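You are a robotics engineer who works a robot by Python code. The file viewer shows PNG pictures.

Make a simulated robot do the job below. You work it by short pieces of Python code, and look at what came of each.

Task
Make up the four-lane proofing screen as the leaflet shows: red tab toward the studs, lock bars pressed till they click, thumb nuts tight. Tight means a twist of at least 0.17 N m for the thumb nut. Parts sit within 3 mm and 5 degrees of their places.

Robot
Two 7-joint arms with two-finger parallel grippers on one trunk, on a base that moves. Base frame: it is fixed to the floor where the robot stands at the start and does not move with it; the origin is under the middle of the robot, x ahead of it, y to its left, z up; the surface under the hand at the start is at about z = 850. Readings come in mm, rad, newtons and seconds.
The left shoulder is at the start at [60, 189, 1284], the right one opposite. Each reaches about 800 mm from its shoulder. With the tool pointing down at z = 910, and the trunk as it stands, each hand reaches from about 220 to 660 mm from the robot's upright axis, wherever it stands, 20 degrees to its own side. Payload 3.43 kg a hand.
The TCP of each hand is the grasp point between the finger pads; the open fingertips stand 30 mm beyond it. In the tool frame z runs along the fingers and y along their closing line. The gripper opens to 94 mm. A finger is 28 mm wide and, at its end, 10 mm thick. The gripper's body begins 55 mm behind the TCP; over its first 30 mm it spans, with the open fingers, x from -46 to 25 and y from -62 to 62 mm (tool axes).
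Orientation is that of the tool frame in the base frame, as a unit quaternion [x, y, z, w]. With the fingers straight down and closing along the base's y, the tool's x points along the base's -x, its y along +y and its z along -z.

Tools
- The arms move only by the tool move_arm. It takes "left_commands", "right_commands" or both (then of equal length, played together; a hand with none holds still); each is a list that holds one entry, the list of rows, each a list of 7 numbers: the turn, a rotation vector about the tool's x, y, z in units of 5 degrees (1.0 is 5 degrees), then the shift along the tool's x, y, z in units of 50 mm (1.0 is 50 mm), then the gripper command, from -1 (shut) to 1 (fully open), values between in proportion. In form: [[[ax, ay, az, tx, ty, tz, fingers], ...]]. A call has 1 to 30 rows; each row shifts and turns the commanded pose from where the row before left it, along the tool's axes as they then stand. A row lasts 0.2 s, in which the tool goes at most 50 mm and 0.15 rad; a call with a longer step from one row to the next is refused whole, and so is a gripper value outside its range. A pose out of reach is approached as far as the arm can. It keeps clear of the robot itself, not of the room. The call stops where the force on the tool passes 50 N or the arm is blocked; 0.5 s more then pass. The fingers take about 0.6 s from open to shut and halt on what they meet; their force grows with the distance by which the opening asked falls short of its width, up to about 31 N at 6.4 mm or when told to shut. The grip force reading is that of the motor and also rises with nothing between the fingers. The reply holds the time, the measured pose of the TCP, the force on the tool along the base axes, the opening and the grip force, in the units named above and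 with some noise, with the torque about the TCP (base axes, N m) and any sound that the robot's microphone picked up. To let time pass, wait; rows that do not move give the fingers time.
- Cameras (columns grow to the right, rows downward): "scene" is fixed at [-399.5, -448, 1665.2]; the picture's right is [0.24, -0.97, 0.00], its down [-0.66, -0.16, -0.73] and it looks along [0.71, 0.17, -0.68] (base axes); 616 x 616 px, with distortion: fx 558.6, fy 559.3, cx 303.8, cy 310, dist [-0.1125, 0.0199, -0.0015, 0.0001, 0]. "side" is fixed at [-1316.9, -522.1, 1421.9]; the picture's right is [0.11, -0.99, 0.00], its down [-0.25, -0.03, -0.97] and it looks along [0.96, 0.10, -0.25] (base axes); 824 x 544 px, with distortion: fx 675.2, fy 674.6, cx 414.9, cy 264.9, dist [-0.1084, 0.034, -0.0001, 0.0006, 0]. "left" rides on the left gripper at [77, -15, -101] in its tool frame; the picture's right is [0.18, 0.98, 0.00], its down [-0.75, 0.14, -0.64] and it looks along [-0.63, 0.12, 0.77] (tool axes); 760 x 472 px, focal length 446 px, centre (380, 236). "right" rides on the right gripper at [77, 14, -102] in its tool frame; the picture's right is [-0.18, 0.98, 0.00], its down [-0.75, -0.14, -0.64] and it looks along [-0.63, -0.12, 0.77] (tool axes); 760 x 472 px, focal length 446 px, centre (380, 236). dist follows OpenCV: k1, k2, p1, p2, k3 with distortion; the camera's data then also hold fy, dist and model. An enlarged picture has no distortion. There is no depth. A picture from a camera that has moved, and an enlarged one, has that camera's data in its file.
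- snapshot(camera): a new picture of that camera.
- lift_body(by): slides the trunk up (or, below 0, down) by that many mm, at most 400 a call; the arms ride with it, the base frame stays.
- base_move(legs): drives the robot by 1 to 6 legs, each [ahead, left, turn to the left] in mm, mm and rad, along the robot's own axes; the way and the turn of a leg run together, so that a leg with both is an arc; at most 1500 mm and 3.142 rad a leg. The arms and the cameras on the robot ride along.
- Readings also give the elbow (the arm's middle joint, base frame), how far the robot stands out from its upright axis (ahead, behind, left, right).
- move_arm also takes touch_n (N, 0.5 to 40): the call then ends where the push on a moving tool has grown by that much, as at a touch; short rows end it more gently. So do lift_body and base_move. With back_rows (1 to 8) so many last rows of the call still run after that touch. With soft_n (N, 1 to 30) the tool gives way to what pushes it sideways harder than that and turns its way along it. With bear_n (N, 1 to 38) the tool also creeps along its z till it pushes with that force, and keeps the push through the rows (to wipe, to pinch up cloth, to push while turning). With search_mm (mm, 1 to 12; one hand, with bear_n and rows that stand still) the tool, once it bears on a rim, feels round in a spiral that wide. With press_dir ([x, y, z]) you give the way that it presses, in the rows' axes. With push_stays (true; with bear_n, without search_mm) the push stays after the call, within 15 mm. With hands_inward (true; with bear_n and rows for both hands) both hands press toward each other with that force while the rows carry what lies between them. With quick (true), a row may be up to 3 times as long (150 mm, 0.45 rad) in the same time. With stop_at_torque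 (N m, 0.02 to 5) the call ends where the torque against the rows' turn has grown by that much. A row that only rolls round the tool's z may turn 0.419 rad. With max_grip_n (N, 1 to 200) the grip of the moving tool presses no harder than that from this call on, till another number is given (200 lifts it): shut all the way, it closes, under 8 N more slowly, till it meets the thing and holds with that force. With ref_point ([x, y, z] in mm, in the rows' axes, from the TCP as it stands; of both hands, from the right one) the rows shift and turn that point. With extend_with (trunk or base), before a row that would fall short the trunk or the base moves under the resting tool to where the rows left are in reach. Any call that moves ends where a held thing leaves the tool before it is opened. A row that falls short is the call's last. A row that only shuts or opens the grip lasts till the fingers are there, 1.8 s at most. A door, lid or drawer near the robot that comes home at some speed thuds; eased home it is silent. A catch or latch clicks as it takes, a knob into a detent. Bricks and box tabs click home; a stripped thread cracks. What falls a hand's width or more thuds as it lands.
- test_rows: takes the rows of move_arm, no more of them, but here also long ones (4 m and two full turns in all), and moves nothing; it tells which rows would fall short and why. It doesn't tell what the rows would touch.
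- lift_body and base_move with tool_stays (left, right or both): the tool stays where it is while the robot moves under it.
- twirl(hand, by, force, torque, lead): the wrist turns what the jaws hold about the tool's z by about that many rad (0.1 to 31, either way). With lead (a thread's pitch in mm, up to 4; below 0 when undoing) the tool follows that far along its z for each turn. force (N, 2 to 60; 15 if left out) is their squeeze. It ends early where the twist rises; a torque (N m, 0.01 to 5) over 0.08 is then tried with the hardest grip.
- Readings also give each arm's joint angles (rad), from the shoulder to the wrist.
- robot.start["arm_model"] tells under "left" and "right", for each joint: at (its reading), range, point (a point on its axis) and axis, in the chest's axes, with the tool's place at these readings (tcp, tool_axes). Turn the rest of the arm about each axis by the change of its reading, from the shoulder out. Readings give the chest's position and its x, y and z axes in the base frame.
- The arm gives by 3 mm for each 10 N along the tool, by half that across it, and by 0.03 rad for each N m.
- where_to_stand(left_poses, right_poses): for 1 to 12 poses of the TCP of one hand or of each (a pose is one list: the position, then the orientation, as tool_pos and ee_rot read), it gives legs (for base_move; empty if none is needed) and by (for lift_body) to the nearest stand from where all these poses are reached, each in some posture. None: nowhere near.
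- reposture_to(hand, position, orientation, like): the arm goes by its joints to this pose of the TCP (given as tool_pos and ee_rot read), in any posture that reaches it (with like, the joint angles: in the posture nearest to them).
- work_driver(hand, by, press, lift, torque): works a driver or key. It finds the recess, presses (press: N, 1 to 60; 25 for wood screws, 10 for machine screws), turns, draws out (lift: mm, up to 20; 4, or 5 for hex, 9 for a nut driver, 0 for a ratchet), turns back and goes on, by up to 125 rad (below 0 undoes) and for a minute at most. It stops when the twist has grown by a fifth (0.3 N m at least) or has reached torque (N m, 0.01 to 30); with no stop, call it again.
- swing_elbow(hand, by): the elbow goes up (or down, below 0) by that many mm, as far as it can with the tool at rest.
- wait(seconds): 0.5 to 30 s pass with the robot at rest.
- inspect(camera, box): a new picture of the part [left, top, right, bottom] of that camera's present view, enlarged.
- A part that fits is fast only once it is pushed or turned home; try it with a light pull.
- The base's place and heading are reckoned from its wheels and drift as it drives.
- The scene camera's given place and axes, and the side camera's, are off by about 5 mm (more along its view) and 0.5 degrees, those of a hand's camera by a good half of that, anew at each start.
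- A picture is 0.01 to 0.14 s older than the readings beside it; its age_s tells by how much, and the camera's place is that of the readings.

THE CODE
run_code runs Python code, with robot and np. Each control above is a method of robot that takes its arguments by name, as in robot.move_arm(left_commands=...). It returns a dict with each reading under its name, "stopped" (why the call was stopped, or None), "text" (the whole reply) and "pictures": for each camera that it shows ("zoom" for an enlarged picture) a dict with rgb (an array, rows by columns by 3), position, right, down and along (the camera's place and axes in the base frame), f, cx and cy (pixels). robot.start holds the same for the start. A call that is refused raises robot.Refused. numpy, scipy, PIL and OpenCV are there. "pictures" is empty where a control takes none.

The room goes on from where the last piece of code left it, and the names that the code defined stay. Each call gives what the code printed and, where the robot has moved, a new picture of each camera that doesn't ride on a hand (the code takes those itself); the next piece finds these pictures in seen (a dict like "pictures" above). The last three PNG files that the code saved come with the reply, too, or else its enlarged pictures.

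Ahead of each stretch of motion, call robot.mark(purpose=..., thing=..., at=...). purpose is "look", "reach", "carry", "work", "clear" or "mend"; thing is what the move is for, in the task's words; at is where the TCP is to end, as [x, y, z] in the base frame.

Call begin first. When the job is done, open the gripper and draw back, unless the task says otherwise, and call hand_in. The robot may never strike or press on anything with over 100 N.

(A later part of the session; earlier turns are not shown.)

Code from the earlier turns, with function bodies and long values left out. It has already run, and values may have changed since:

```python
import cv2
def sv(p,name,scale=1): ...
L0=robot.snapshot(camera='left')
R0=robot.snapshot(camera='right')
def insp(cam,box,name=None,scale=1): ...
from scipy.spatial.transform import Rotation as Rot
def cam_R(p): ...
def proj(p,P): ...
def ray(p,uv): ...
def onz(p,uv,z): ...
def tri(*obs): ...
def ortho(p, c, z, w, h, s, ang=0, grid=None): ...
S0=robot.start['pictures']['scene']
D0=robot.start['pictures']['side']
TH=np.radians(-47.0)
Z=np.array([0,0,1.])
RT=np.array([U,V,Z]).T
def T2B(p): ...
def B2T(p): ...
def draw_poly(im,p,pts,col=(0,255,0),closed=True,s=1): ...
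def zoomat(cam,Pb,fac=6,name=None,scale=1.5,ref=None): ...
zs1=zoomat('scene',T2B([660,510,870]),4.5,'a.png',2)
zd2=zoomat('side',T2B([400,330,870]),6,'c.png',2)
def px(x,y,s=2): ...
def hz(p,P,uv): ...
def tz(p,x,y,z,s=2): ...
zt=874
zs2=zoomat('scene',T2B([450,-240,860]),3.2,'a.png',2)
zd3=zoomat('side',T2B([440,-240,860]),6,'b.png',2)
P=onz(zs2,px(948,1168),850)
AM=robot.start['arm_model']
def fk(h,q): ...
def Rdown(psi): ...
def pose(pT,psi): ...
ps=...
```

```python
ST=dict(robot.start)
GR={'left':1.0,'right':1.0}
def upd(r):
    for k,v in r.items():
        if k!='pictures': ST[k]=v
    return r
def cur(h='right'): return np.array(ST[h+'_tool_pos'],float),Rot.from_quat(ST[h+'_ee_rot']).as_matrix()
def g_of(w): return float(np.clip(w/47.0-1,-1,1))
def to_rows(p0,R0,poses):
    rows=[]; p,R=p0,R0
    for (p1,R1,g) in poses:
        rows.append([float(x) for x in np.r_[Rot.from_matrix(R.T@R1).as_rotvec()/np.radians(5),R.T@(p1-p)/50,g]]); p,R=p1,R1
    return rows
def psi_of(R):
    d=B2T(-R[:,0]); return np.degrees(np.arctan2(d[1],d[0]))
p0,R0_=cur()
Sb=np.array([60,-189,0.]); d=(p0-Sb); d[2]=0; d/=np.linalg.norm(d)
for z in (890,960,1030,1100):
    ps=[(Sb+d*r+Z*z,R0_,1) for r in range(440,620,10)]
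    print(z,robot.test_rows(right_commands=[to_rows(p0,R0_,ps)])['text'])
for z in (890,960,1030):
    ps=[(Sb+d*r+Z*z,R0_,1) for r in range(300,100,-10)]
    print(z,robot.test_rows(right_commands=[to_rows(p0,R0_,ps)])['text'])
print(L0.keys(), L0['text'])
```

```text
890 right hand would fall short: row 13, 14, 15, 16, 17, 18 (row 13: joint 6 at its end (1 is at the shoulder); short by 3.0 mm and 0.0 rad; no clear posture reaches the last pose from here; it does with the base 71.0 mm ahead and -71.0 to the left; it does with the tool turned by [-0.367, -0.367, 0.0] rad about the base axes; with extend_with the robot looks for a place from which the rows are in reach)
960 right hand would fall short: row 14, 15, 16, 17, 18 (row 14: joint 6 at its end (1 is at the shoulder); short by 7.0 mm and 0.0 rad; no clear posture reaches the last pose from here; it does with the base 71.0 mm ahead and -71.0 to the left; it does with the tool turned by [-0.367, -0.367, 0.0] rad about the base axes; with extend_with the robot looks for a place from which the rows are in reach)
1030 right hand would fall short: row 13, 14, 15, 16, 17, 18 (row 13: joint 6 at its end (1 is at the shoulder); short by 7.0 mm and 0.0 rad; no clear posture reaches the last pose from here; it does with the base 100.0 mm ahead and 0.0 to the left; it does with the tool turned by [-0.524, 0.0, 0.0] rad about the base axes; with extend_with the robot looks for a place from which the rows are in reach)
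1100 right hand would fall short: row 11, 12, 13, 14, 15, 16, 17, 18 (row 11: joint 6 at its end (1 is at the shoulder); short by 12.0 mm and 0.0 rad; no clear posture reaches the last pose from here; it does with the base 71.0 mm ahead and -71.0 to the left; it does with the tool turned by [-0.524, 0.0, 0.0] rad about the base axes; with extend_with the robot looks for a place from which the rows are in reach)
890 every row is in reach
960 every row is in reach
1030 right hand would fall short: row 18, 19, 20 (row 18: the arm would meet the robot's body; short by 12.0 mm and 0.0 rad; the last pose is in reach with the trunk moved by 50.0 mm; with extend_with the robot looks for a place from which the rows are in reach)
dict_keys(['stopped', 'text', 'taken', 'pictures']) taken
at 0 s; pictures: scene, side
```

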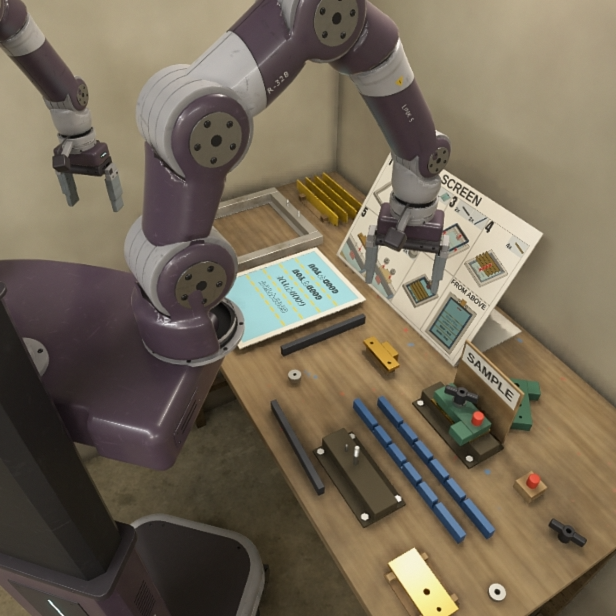

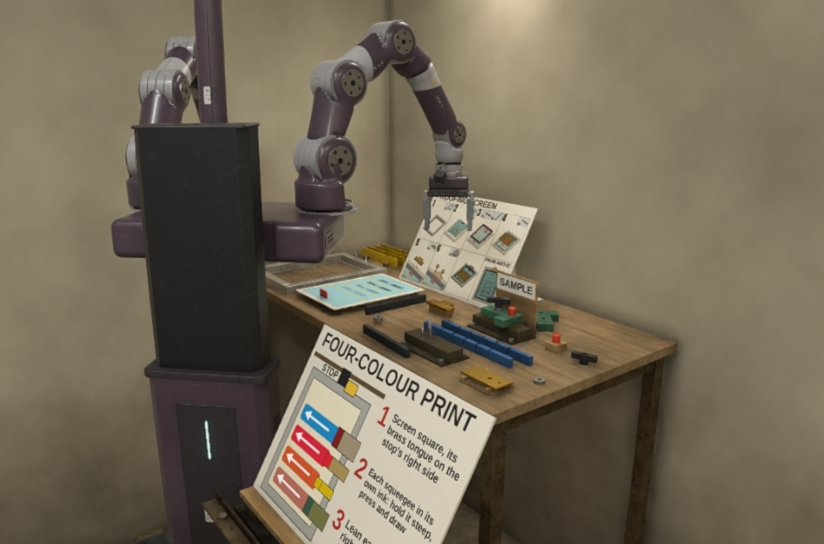

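```python
def Rt(psi,tilt=0,roll=0):
    # tilt>0: fingers swing forward (the way the camera looks); roll about tool x
    return Rdown(psi)@Rot.from_euler('y',-np.radians(tilt)).as_matrix()@Rot.from_euler('x',np.radians(roll)).as_matrix()
def ang_of(R):
    M=np.diag([-1.,1,-1]); a=Rot.from_matrix(RT.T@R@M).as_euler('ZYX',degrees=True)
    return np.array([a[0],-a[1],-a[2]])
def state_vec(h='right'):
    p,R=cur(h); return np.r_[B2T(p),ang_of(R)]
def path(x0,wps,step=45,astep=8.0,blend=40,n=None,ramp=3):
    # x = [u,v,z,psi,tilt,roll]; corner-rounded polyline, eased
    X=[np.array(x0,float)]+[np.r_[w,np.zeros(6-len(w))] for w in wps]
    D=[X[0]]
    for i in range(1,len(X)-1):
        a,b,c=X[i-1],X[i],X[i+1]
        fa=min(0.5,blend/max(np.linalg.norm((b-a)[:3]),1e-6)); fc=min(0.5,blend/max(np.linalg.norm((c-b)[:3]),1e-6))
        A=b+(a-b)*fa; C=b+(c-b)*fc
        D+=[(1-t)**2*A+2*t*(1-t)*b+t*t*C for t in np.linspace(0,1,12)]
    D=np.array(D+[X[-1]]); dd=np.diff(D,axis=0)
    c=np.maximum(np.linalg.norm(dd[:,:3],axis=1)/step,np.linalg.norm(dd[:,3:],axis=1)/astep)+1e-9
    s=np.r_[0,np.cumsum(c)]
    def prof(n): return np.array([min(1,(k+1)/ramp,(n-k)/ramp) for k in range(n)])
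    if n is None:
        n=1
        while prof(n).sum()<s[-1]: n+=1
    w=prof(n); t=np.cumsum(w)/w.sum()*s[-1]
    return np.array([np.interp(t,s,D[:,j]) for j in range(6)]).T
def rows_of(x0,P,g):
    g=np.broadcast_to(g,(len(P),))
    return to_rows(T2B(x0[:3]),Rt(*x0[3:]),[(T2B(x[:3]),Rt(*x[3:]),gg) for x,gg in zip(P,g)])
print(state_vec('right'),state_vec('left'), ang_of(Rt(30,10,5)))
def test_at(axis,hd,h,P):
    # poses P (table frame) as they would be from a stand at axis, heading hd
    x,y,th=ST['robot x, y, heading']; a0=B2T([x,y,0]); h0=np.degrees(th-TH)
    Rz=Rot.from_euler('z',h0-hd,degrees=True).as_matrix()
    Q=[np.r_[a0+Rz@(p[:3]-np.r_[axis,0]),p[3]+h0-hd,p[4],p[5]] for p in P]
    return robot.test_rows(**{h+'_commands':[rows_of(state_vec(h),Q,1)]})['text']
axA=np.array([27,163.])
P=path([544,318,1115,70,0,0],[[360,230,1010,90],[345,245,900,90],[345,245,960,90],[585,506,960,-90],[585,506,890,-90]],n=30,blend=1)
print(test_at(axA,70,'right',P))
P=path([544,318,1115,70,0,0],[[585,506,960,-90],[450,100,1000,-90],[480,-257,960,-90],[480,-257,890,-90],[480,-257,960,-90],[468,607,960,0],[468,607,895,0]],n=30,blend=1)
print(test_at(axA,70,'right',P))
P=path(state_vec('left'),[[150,500,1080,0,25,0]],n=10)
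print(test_at(axA,70,'left',P)); print(test_at([132,285],70,'left',P))
```

```text
[ 537.08  -58.51 1114.7    46.89   -0.11    0.  ] [ 158.32  466.7  1095.9    47.     -0.11   -0.11] [30. 10.  5.]
every row is in reach
every row is in reach
every row is in reach
left hand would fall short: row 1, 2, 3, 4, 5, 6, 7, 8, 9, 10 (row 1: the arm would meet the robot's body; short by 32.0 mm and 0.035 rad; the last pose is in reach with the trunk moved by -400.0 mm; with extend_with the robot looks for a place from which the rows are in reach)
at 0 s; pictures: scene, side
```

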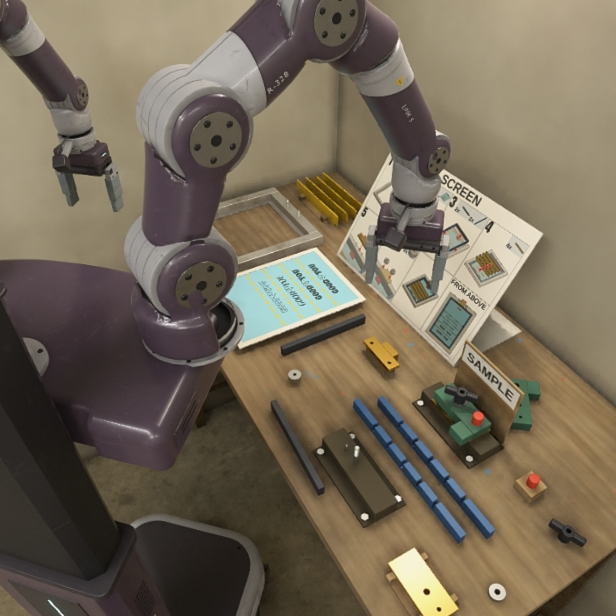

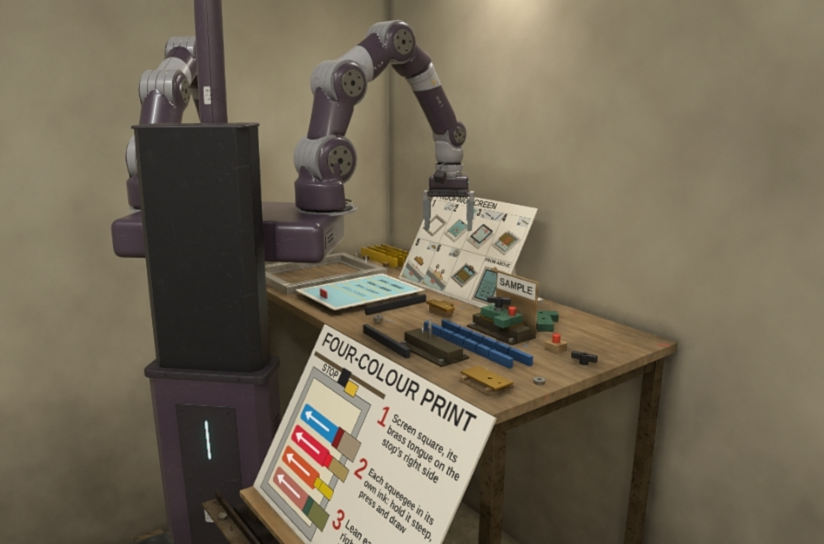

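```python
X,e=tri((S0,(542.5,233.5)),(D0,(537,208)));print('leaflet top',B2T(X),e)
X,e=tri((S0,(523,394)),(D0,(537,283)));print('sign top',B2T(X),e)
LP0=L0['pictures']['left']; RP0=R0['pictures']['right']
print('table corner',B2T(onz(LP0,(394,258),850)),'leg foot',B2T(onz(LP0,(367,18),0)))
print('frame NL',B2T(onz(LP0,(353,264),873)),'NR',B2T(onz(LP0,(133,15),873)))
for ax,hd in (([132,248],70),([125,215],85)):
  for w in ([150,500,1080,0,25,0],[200,520,1130,0,20,0],[220,520,1150,0,18,0]):
    print(ax,w,test_at(ax,hd,'left',np.array([w],float))[:110])
```

```text
leaflet top [ 791.8  -118.09 1119.11] [2.39, 2.39]
sign top [ 611.9  -295.62  986.83] [3.38, 3.38]
table corner [276.48 678.43 850.  ] leg foot [302.09 632.67   0.  ]
frame NL [304.73 644.87 873.  ] NR [298.23 377.02 873.  ]
[132, 248] [150, 500, 1080, 0, 25, 0] every row is in reach
[132, 248] [200, 520, 1130, 0, 20, 0] every row is in reach
[132, 248] [220, 520, 1150, 0, 18, 0] every row is in reach
[125, 215] [150, 500, 1080, 0, 25, 0] every row is in reach
[125, 215] [200, 520, 1130, 0, 20, 0] every row is in reach
[125, 215] [220, 520, 1150, 0, 18, 0] every row is in reach
at 0 s; pictures: scene, side
```

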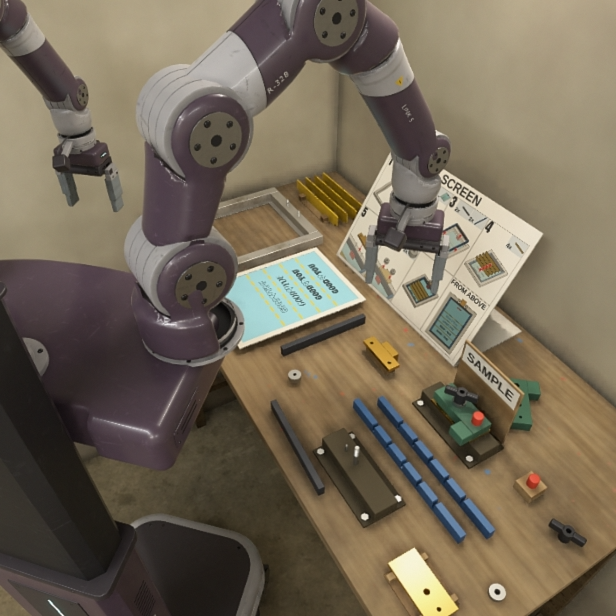

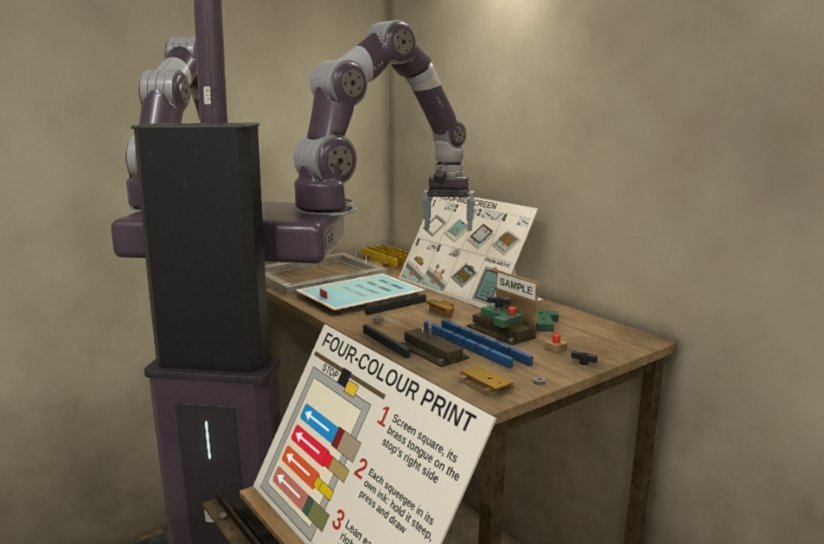

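```python
import time
def show(r,h='right'):
    upd(r); 
    print('stop:',r['stopped'],'| x',state_vec(h),'w',r.get(h+'_width'),'gf',r.get(h+'_gripper_force'),'F',B2T(r[h+'_wrist_force']),'M',B2T(r[h+'_torque']),'t',r['clock'])
    ex=[l for l in r['text'].split('\n') if not any(l.startswith(k) for k in ('clock','left_','right_','trunk','robot x','stands','chest'))]
    if ex: print('  ',' / '.join(ex))
    return r
def mosaic(cam,k=3):
    s=robot.snapshot(camera=cam)['pictures'][cam]; H,W=s['rgb'].shape[:2]
    out=np.zeros((H*k,W*k,3),np.float32); wt=np.zeros((H*k,W*k),np.float32)
    f=s['f']*k; cx=s['cx']*k; cy=s['cy']*k; Z_=[]
    for i in range(k):
        for j in range(k):
            box=[max(0,int(j*W/k)-3),max(0,int(i*H/k)-2),min(W,int((j+1)*W/k)+4),min(H,int((i+1)*H/k)+3)]
            z=insp(cam,box); Z_.append(z); a=f/z['f']
            M=np.array([[a,0,cx-a*z['cx']],[0,a,cy-a*z['cy']]])
            out+=cv2.warpAffine(z['rgb'].astype(np.float32),M,(W*k,H*k),flags=cv2.INTER_LINEAR)
            wt+=cv2.warpAffine(np.ones(z['rgb'].shape[:2],np.float32),M,(W*k,H*k),flags=cv2.INTER_LINEAR)
    m=dict(s); m.update(rgb=np.clip(out/np.maximum(wt,1e-3)[...,None],0,255).astype(np.uint8),f=f,cx=cx,cy=cy,tiles=Z_,snap=s)
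    return m
t0=time.time(); MR0=mosaic('right'); print(time.time()-t0)
for z in MR0['tiles'][:4]+[MR0['snap']]: print(z['position'],z['along']*100,z['f'],z['cx'],z['cy'],z['rgb'].shape)
th=np.radians(23); d=T2B([27,163,0])[:2]-np.array(ST['robot x, y, heading'][:2])
tw=Rot.from_euler('z',-th/2).as_matrix()[:2,:2]@d/np.sinc(th/2/np.pi); print(tw)
robot.mark(purpose='reach',thing='stencil with the red tab',at=[float(a) for a in T2B([544,318,1115])])
r=show(robot.base_move(legs=[[float(tw[0]),float(tw[1]),float(th)]],tool_stays='left')); print(r['text']); print(state_vec('left'))
MR1=mosaic('right'); sv(MR1,'a.png',0.7)
```

```text
7.1132636070251465
[ 245.9 -419.3 1216.1] [ 62.95 -11.87 -76.79] 1314.9 1121.0 696.2 (472, 760, 3)
[ 245.9 -419.3 1216.1] [ 62.95 -11.87 -76.79] 1302.9 380.0 689.8 (472, 760, 3)
[ 245.9 -419.3 1216.1] [ 62.95 -11.87 -76.79] 1314.9 -361.0 696.2 (472, 760, 3)
[ 245.9 -419.3 1216.1] [ 62.95 -11.87 -76.79] 1298.6 1107.2 236.0 (472, 760, 3)
[ 245.9 -419.3 1216.1] [ 62.95 -11.87 -76.79] 445.7 380.0 236.0 (472, 760, 3)
[156.73  58.75]
stop: None | x [ 550.39  314.12 1115.2    69.49   -0.09   -0.13] w 93.8 gf 0.1 F [0.19 0.64 0.  ] M [-0.01 -0.01  0.02] t 4.0
clock: 4.0
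left_tool_pos: [450.3, 200.7, 1095.3]
left_ee_rot: [0.003, 1.0, 0.002, -0.001]
left_wrist_force: [0.4, 0.3, -1.3]
left_torque: [-0.06, 0.0, 0.0]
left_width: 94.1
left_gripper_force: 0.1
left_joint angles: [-0.651, 0.321, 0.426, 1.929, -0.005, 0.466, 0.255]
left_elbow: [302.2, 238.2, 1527.7]
right_tool_pos: [605.1, -188.3, 1115.2]
right_ee_rot: [-0.195, 0.981, 0.001, -0.001]
right_wrist_force: [0.6, 0.3, 0.0]
right_torque: [-0.02, 0.0, 0.02]
right_width: 93.8
right_gripper_force: 0.1
right_joint angles: [0.75, 0.244, 0.55, 1.749, 0.0, 0.602, -0.749]
right_elbow: [434.7, -121.0, 1523.3]
trunk travel left (down, up): [-856.0, 134.0]
robot x, y, heading: [142.7, 90.7, 0.396]
stands out: [382.0, 242.0, 279.0, 496.0]
chest position: [142.6, 87.9, 1283.0]
chest axes: [[0.9229, 0.385, -0.0006], [-0.385, 0.9229, 0.0015], [0.0011, -0.0011, 1.0]]
[ 160.32  466.21 1095.3    46.66   -0.12   -0.23]
at 4 s; pictures: scene, side, a.png
```

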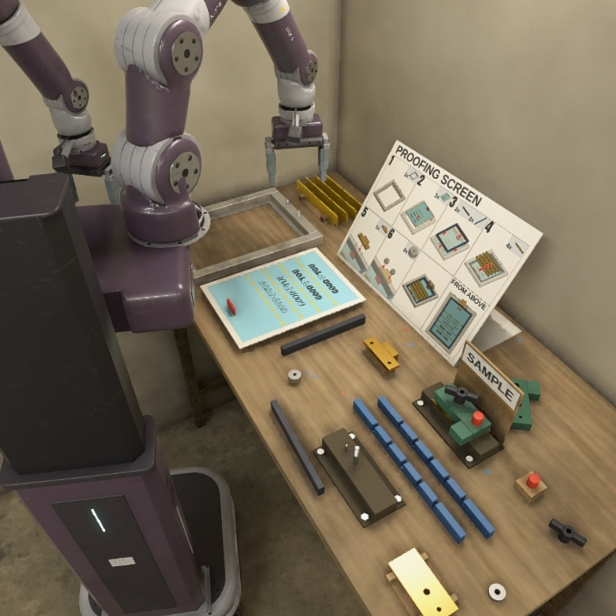

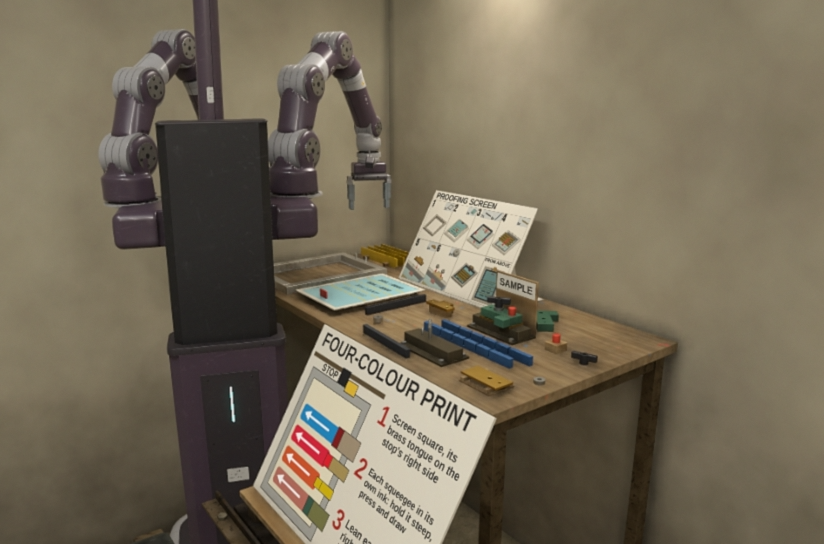

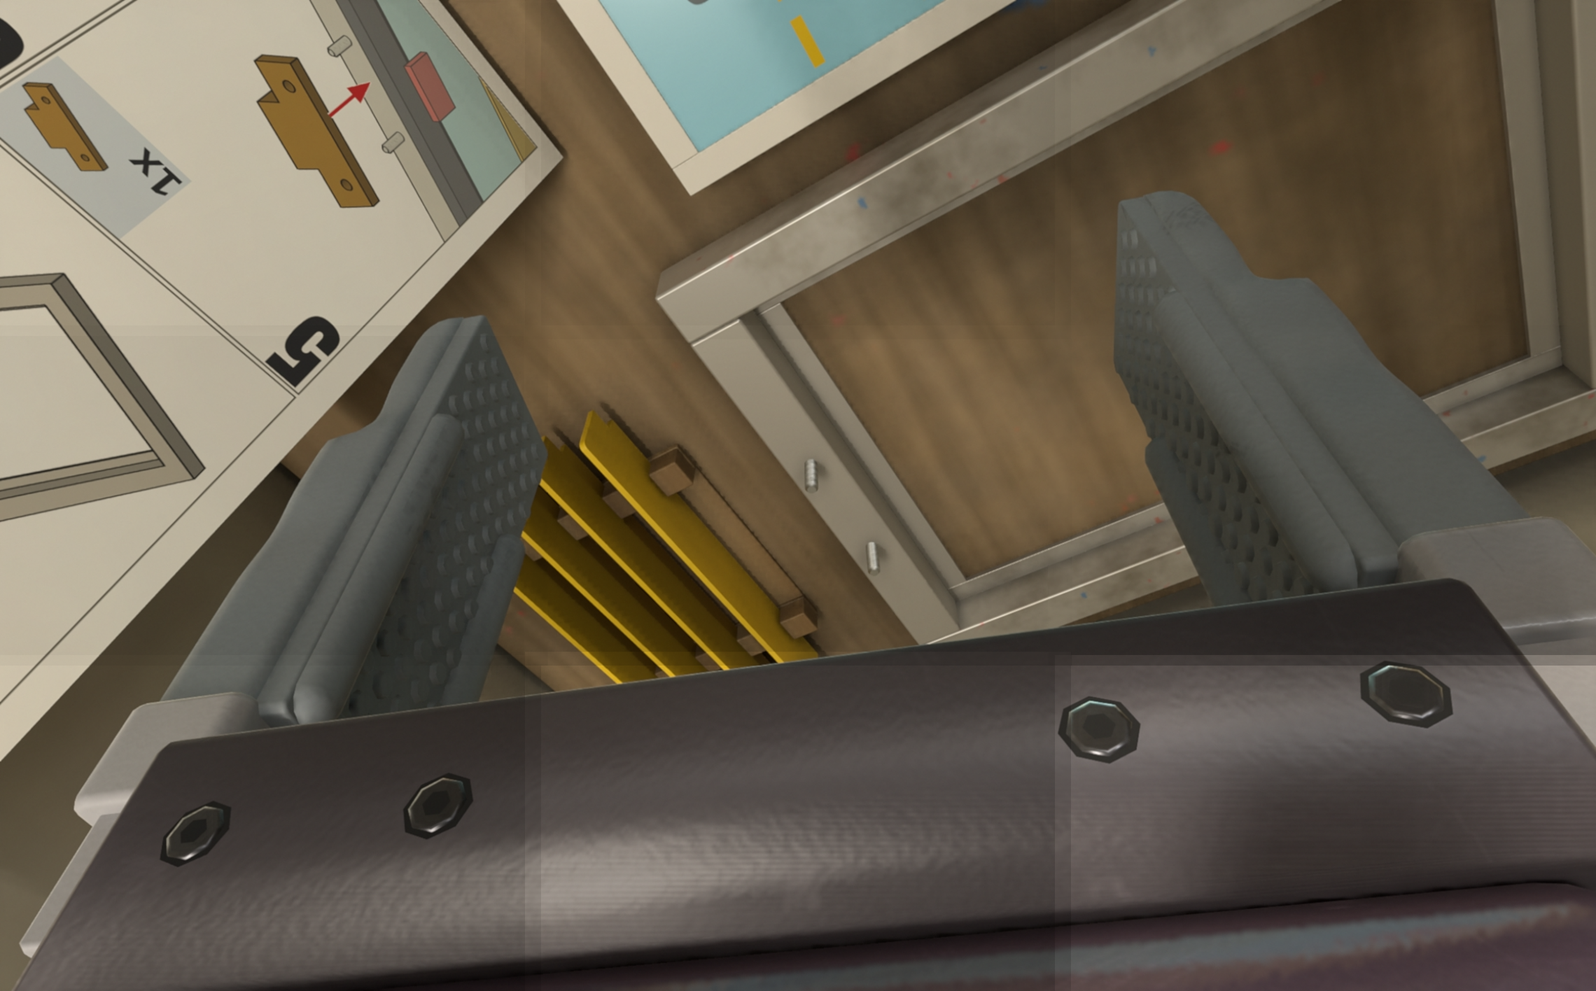

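```python
MR1['x']=state_vec('right')
S1=seen['scene']
c_r=B2T(onz(MR1,px(691,194,0.7),872)); c_s=B2T(onz(zs1,px(778,1019),872)); print(c_r,c_s)
tab=B2T(onz(S1,(231,304),893))+c_r-c_s; print('tab',tab)
def mark(purpose,thing,xT): robot.mark(purpose=purpose,thing=thing,at=[float(a) for a in T2B(xT[:3])])
def go(wps,g=None,h='right',x0=None,test=True,gspan=(0,1),opts={},**kw):
    x0=state_vec(h) if x0 is None else np.array(x0,float)
    P=path(x0,wps,**kw); n=len(P)
    g0=GR[h]; g1=g0 if g is None else g
    gs=g0+(g1-g0)*np.clip((np.arange(1,n+1)/n-gspan[0])/(gspan[1]-gspan[0]),0,1)
    rows=rows_of(x0,P,gs); assert n<=30,n
    if test:
        t=robot.test_rows(**{h+'_commands':[rows]})['text']; assert 'every row' in t,t
    r=robot.move_arm(**{h+'_commands':[rows]},**opts); GR[h]=g1
    return show(r,h)
xr=state_vec('right'); xl=state_vec('left')
wr=[tab[0],tab[1]-25,1030,90]
Pr=path(xr,[wr]); Pl=path(xl,[[185,515,1110,-5,18,0]]); n=max(len(Pr),len(Pl))
Pr=path(xr,[wr],n=n); Pl=path(xl,[[185,515,1110,-5,18,0]],n=n)
rr=rows_of(xr,Pr,1); rl=rows_of(xl,Pl,1)
t=robot.test_rows(right_commands=[rr],left_commands=[rl])['text']; print(n,t)
if 'every row' in t:
    mark('reach','red tab of the stencil',wr)
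    r=show(robot.move_arm(right_commands=[rr],left_commands=[rl])); print(state_vec('left'),r['right_joint angles'],r['chest position'])
    def look(h='right',k=3):
        m=mosaic(h,k); m['x']=state_vec(h); m['q']=np.array(ST[h+'_joint angles']); m['w']=ST[h+'_width']; m['hand']=h; return m
    MR2=look(); ML2=look('left'); sv(MR2,'a.png',0.7); sv(ML2,'b.png',0.7)
```

```text
[615.21 346.36 872.  ] [602.16 321.39 872.  ]
tab [350.71 239.15 893.  ]
9 right hand would fall short: row 9 (row 9: the arm would meet the robot's body; short by 10.0 mm and 0.017 rad; the last pose is in reach with the trunk moved by 50.0 mm; with extend_with the robot looks for a place from which the rows are in reach)
at 4 s; pictures: scene, side
```

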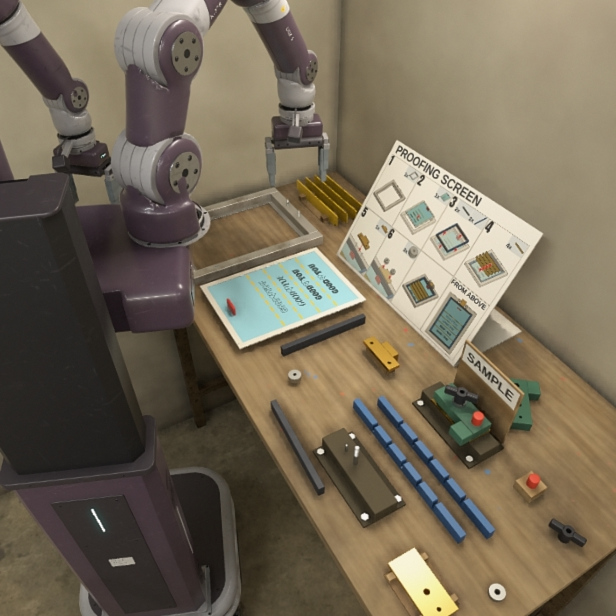

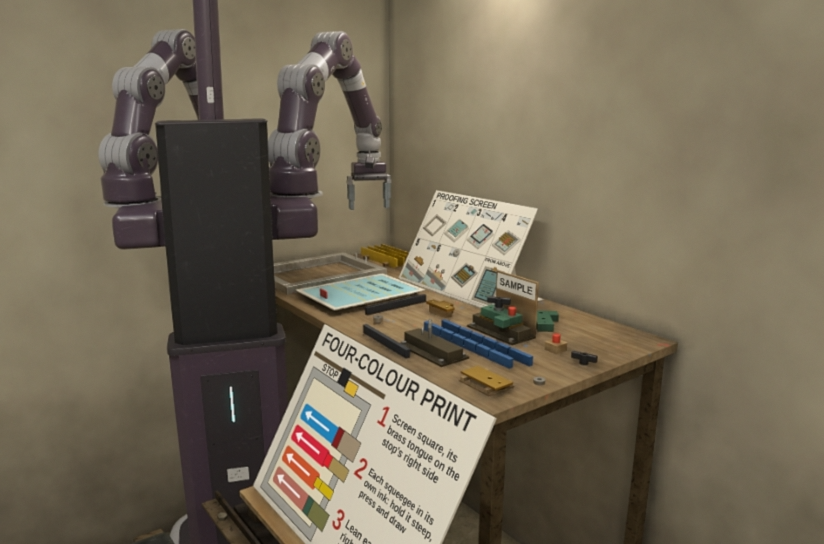

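```python
def look(h='right',k=3):
    m=mosaic(h,k); m['x']=state_vec(h); m['q']=np.array(ST[h+'_joint angles']); m['w']=ST[h+'_width']; m['hand']=h; return m
wr=[400,232,1035,88]
P=path(xr,[wr,[351,239,960,90],[351,239,900,90],[351,239,960,90],[585,506,965,-90],[585,506,890,-90]],n=30,blend=1)
t=robot.test_rows(right_commands=[rows_of(xr,P,1)])['text']; print(t)
Pr=path(xr,[wr]); n=len(Pr); Pl=path(xl,[[185,515,1110,-5,18,0]]); n=max(n,len(Pl))
Pr=path(xr,[wr],n=n); Pl=path(xl,[[185,515,1110,-5,18,0]],n=n)
rr=rows_of(xr,Pr,1); rl=rows_of(xl,Pl,1)
t2=robot.test_rows(right_commands=[rr],left_commands=[rl])['text']; print(n,t2)
if 'every row' in t and 'every row' in t2:
    mark('reach','red tab of the stencil',wr)
    r=show(robot.move_arm(right_commands=[rr],left_commands=[rl])); print(state_vec('left'),r['right_joint angles'],r['chest position'])
    MR2=look(); ML2=look('left'); sv(MR2,'a.png',0.7); sv(ML2,'b.png',0.7)
```

```text
every row is in reach
9 every row is in reach
stop: None | x [ 399.71  232.3  1034.4    87.86    0.21    0.08] w 93.8 gf 0.0 F [-0.55 -0.59 -0.9 ] M [ 0.03 -0.01 -0.03] t 7.0
   left joints allow a turn about the tool's z of: [1.745, -4.538] / right joints allow a turn about the tool's z of: [1.222, -4.712]
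[ 183.3   513.14 1111.7    -5.13   18.11    0.11] [0.784, -0.037, 0.955, 2.19, 0.038, 0.031, -1.141] [141.9, 87.1, 1281.3]
at 7 s; pictures: scene, side, a.png, b.png
```

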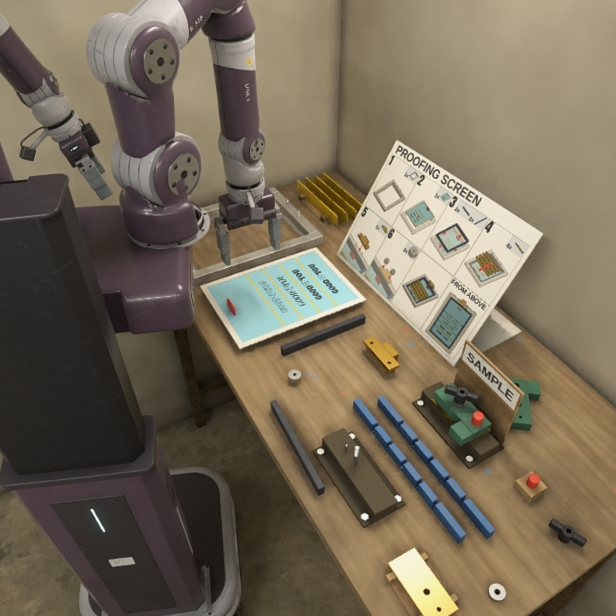

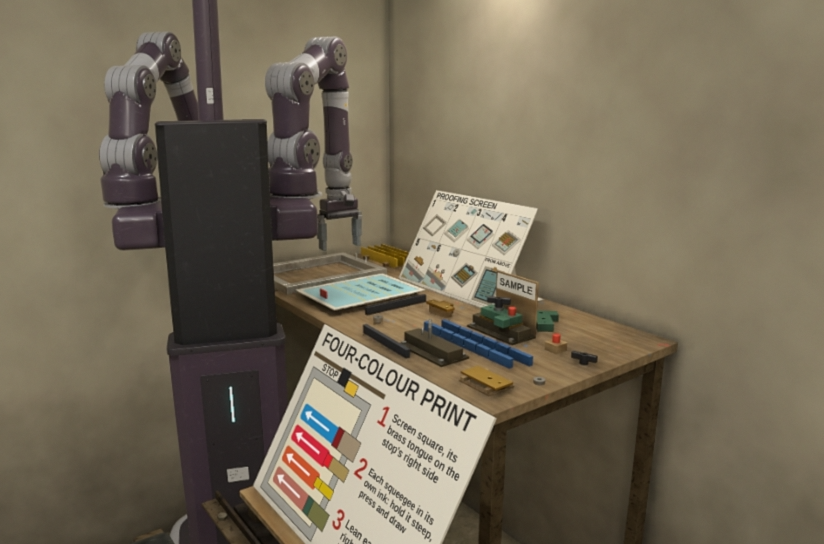

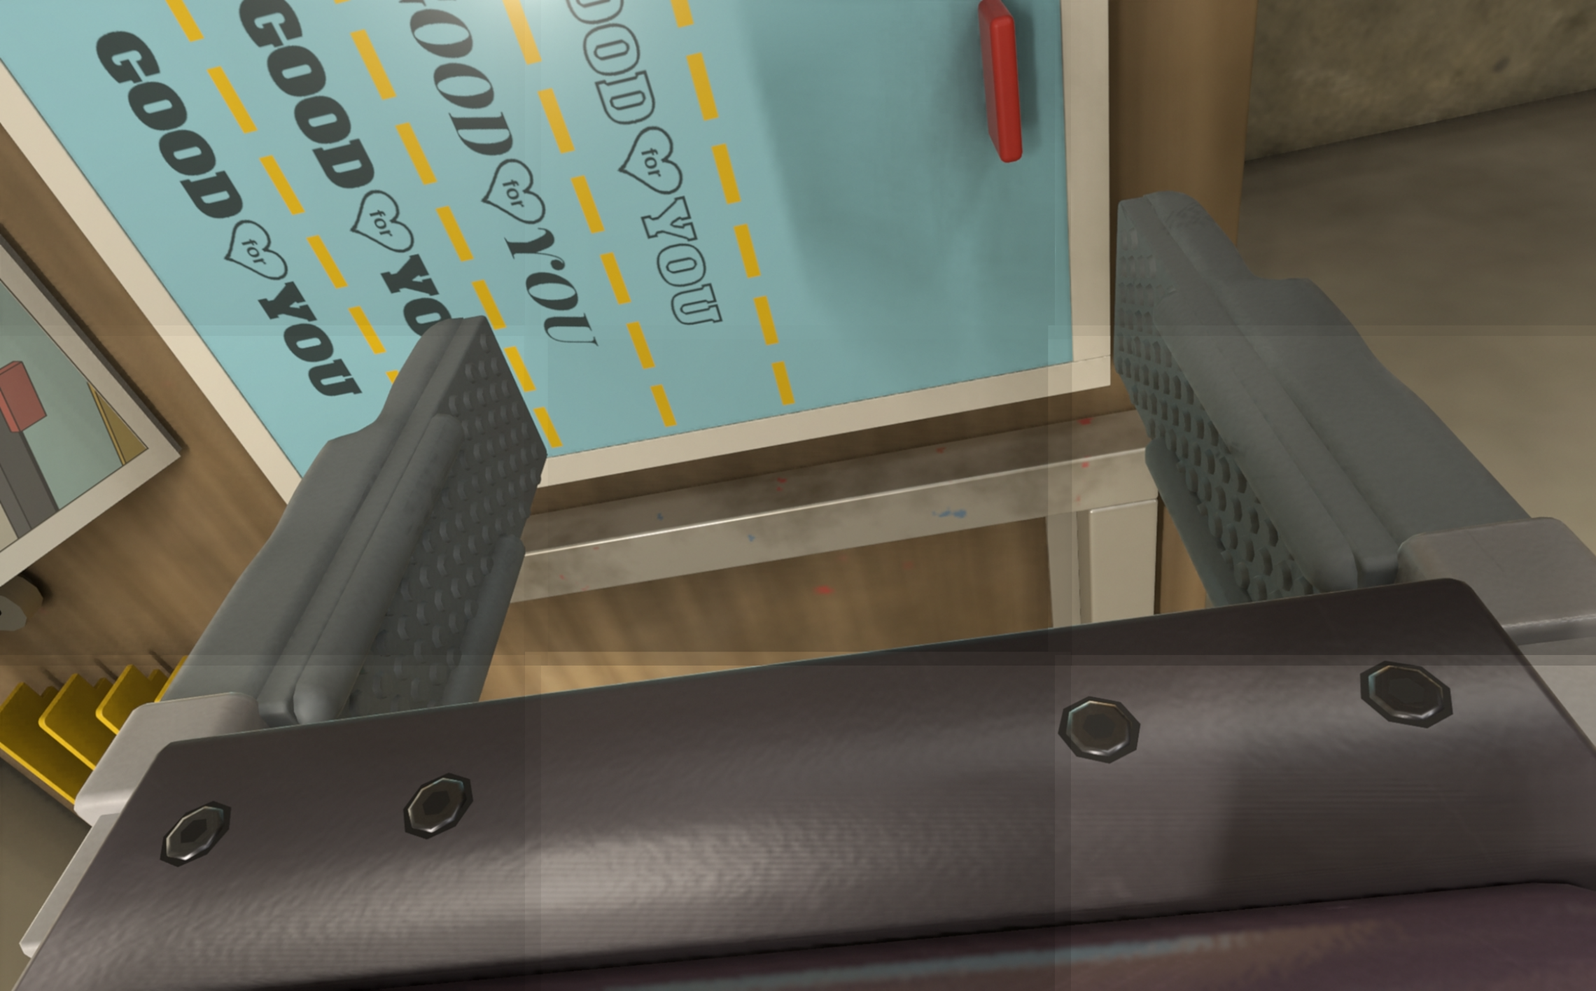

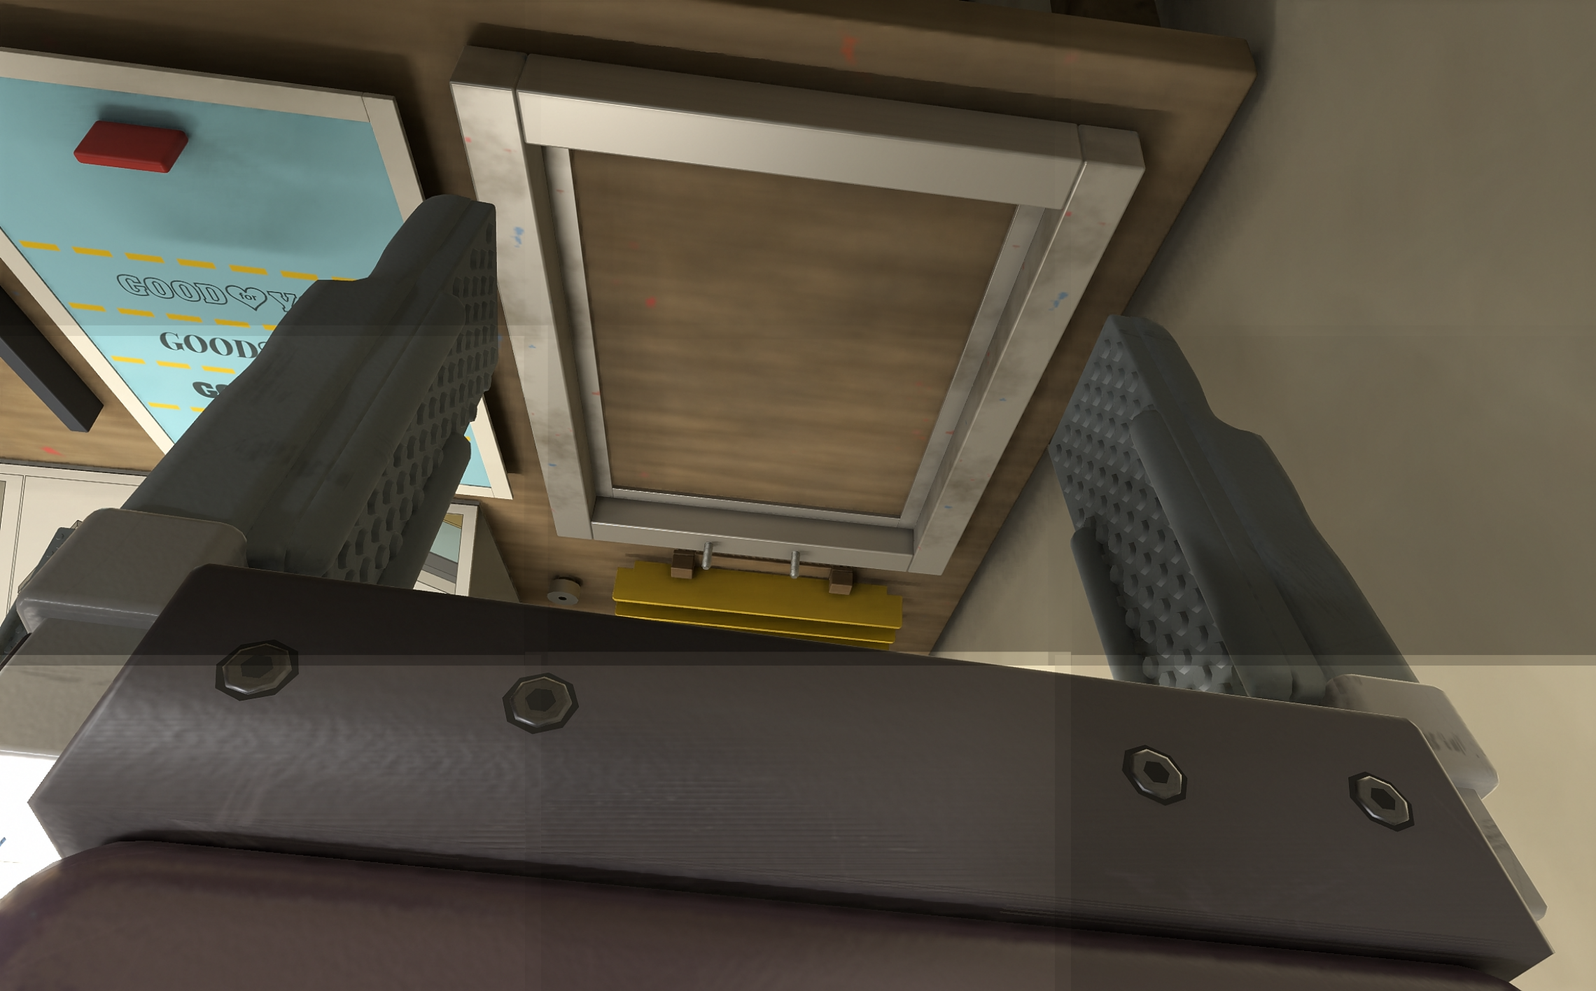

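```python
from scipy.optimize import least_squares
from scipy import ndimage as ndi
X,e=tri((MR2,px(1007,88,.7)),(ML2,px(121,164,.7))); print('tab top',B2T(X),e)
X,e=tri((MR1,px(1221,147,.7)),(MR2,px(824,590,.7)),(ML2,px(651,302,.7))); print('spot',B2T(X),e)
X,e=tri((MR1,px(1221,147,.7)),(MR2,px(824,590,.7))); print('spot',B2T(X),e)
X,e=tri((MR1,px(563,156,.7)),(MR2,px(180,453,.7))); print('leaflet',B2T(X),e)
X,e=tri((MR1,px(691,194,.7)),(ML2,px(513,499,.7))); print('stFL',B2T(X),e)
X,e=tri((MR2,px(1109,384,.7)),(ML2,px(394,99,.7))); print('stNL',B2T(X),e)
X,e=tri((MR2,px(1090,511,.7)),(ML2,px(527,143,.7))); print('NRi',B2T(X),e)
X,e=tri((MR1,px(742,319,.7)),(ML2,px(592,521,.7))); print('FRi',B2T(X),e)
X,e=tri((MR1,px(961,628,.7)),(ML2,px(914,556,.7))); print('FLi',B2T(X),e)
print('nut2',tz(ML2,563,597,868,.7))
def orthoT(p,c,z,w,h,s,grid=None): return ortho(p,T2B([c[0],c[1],0])[:2],z,w,h,s,-47,grid)
sv(orthoT(MR2,[470,290],873,260,360,4,20),'a.png')
sv(orthoT(ML2,[470,506],876,320,400,3.5,20),'b.png')
sv(orthoT(MR1,[520,506],876,360,500,3,20),'c.png')
for m in (MR1,MR2,ML2):
    x=m['x']; R=Rt(*x[3:]); print(R.T@(m['position']-T2B(x[:3])),(cam_R(m)@R*100).ravel())
```

```text
tab top [346.17 240.77 887.74] [1.35, 1.35]
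spot [434.55 444.19 850.65] [1.06, 0.73, 0.45]
spot [434.61 442.02 853.27] [0.52, 0.52]
leaflet [652.99 312.69 858.15] [0.29, 0.29]
stFL [616.63 347.65 867.19] [0.1, 0.1]
stNL [316.86 351.87 867.96] [0.7, 0.7]
NRi [325.89 403.35 873.87] [0.67, 0.67]
FRi [627.17 399.91 872.6 ] [0.62, 0.62]
FLi [628.08 617.34 875.13] [0.18, 0.18]
nut2 [759.53 362.76 868.  ]
[  76.86   15.21 -100.84] [-18.08  98.35   0.07 -75.38 -13.81 -64.25 -63.18 -11.67  76.63]
[  76.36   15.99 -102.41] [-18.56  98.26  -0.11 -75.49 -14.33 -64.   -62.9  -11.8   76.84]
[  77.2   -14.19 -102.14] [ 18.44  98.29  -0.06 -75.51  14.13 -64.02 -62.91  11.86  76.83]
at 7 s; pictures: a.png, b.png, c.png
```

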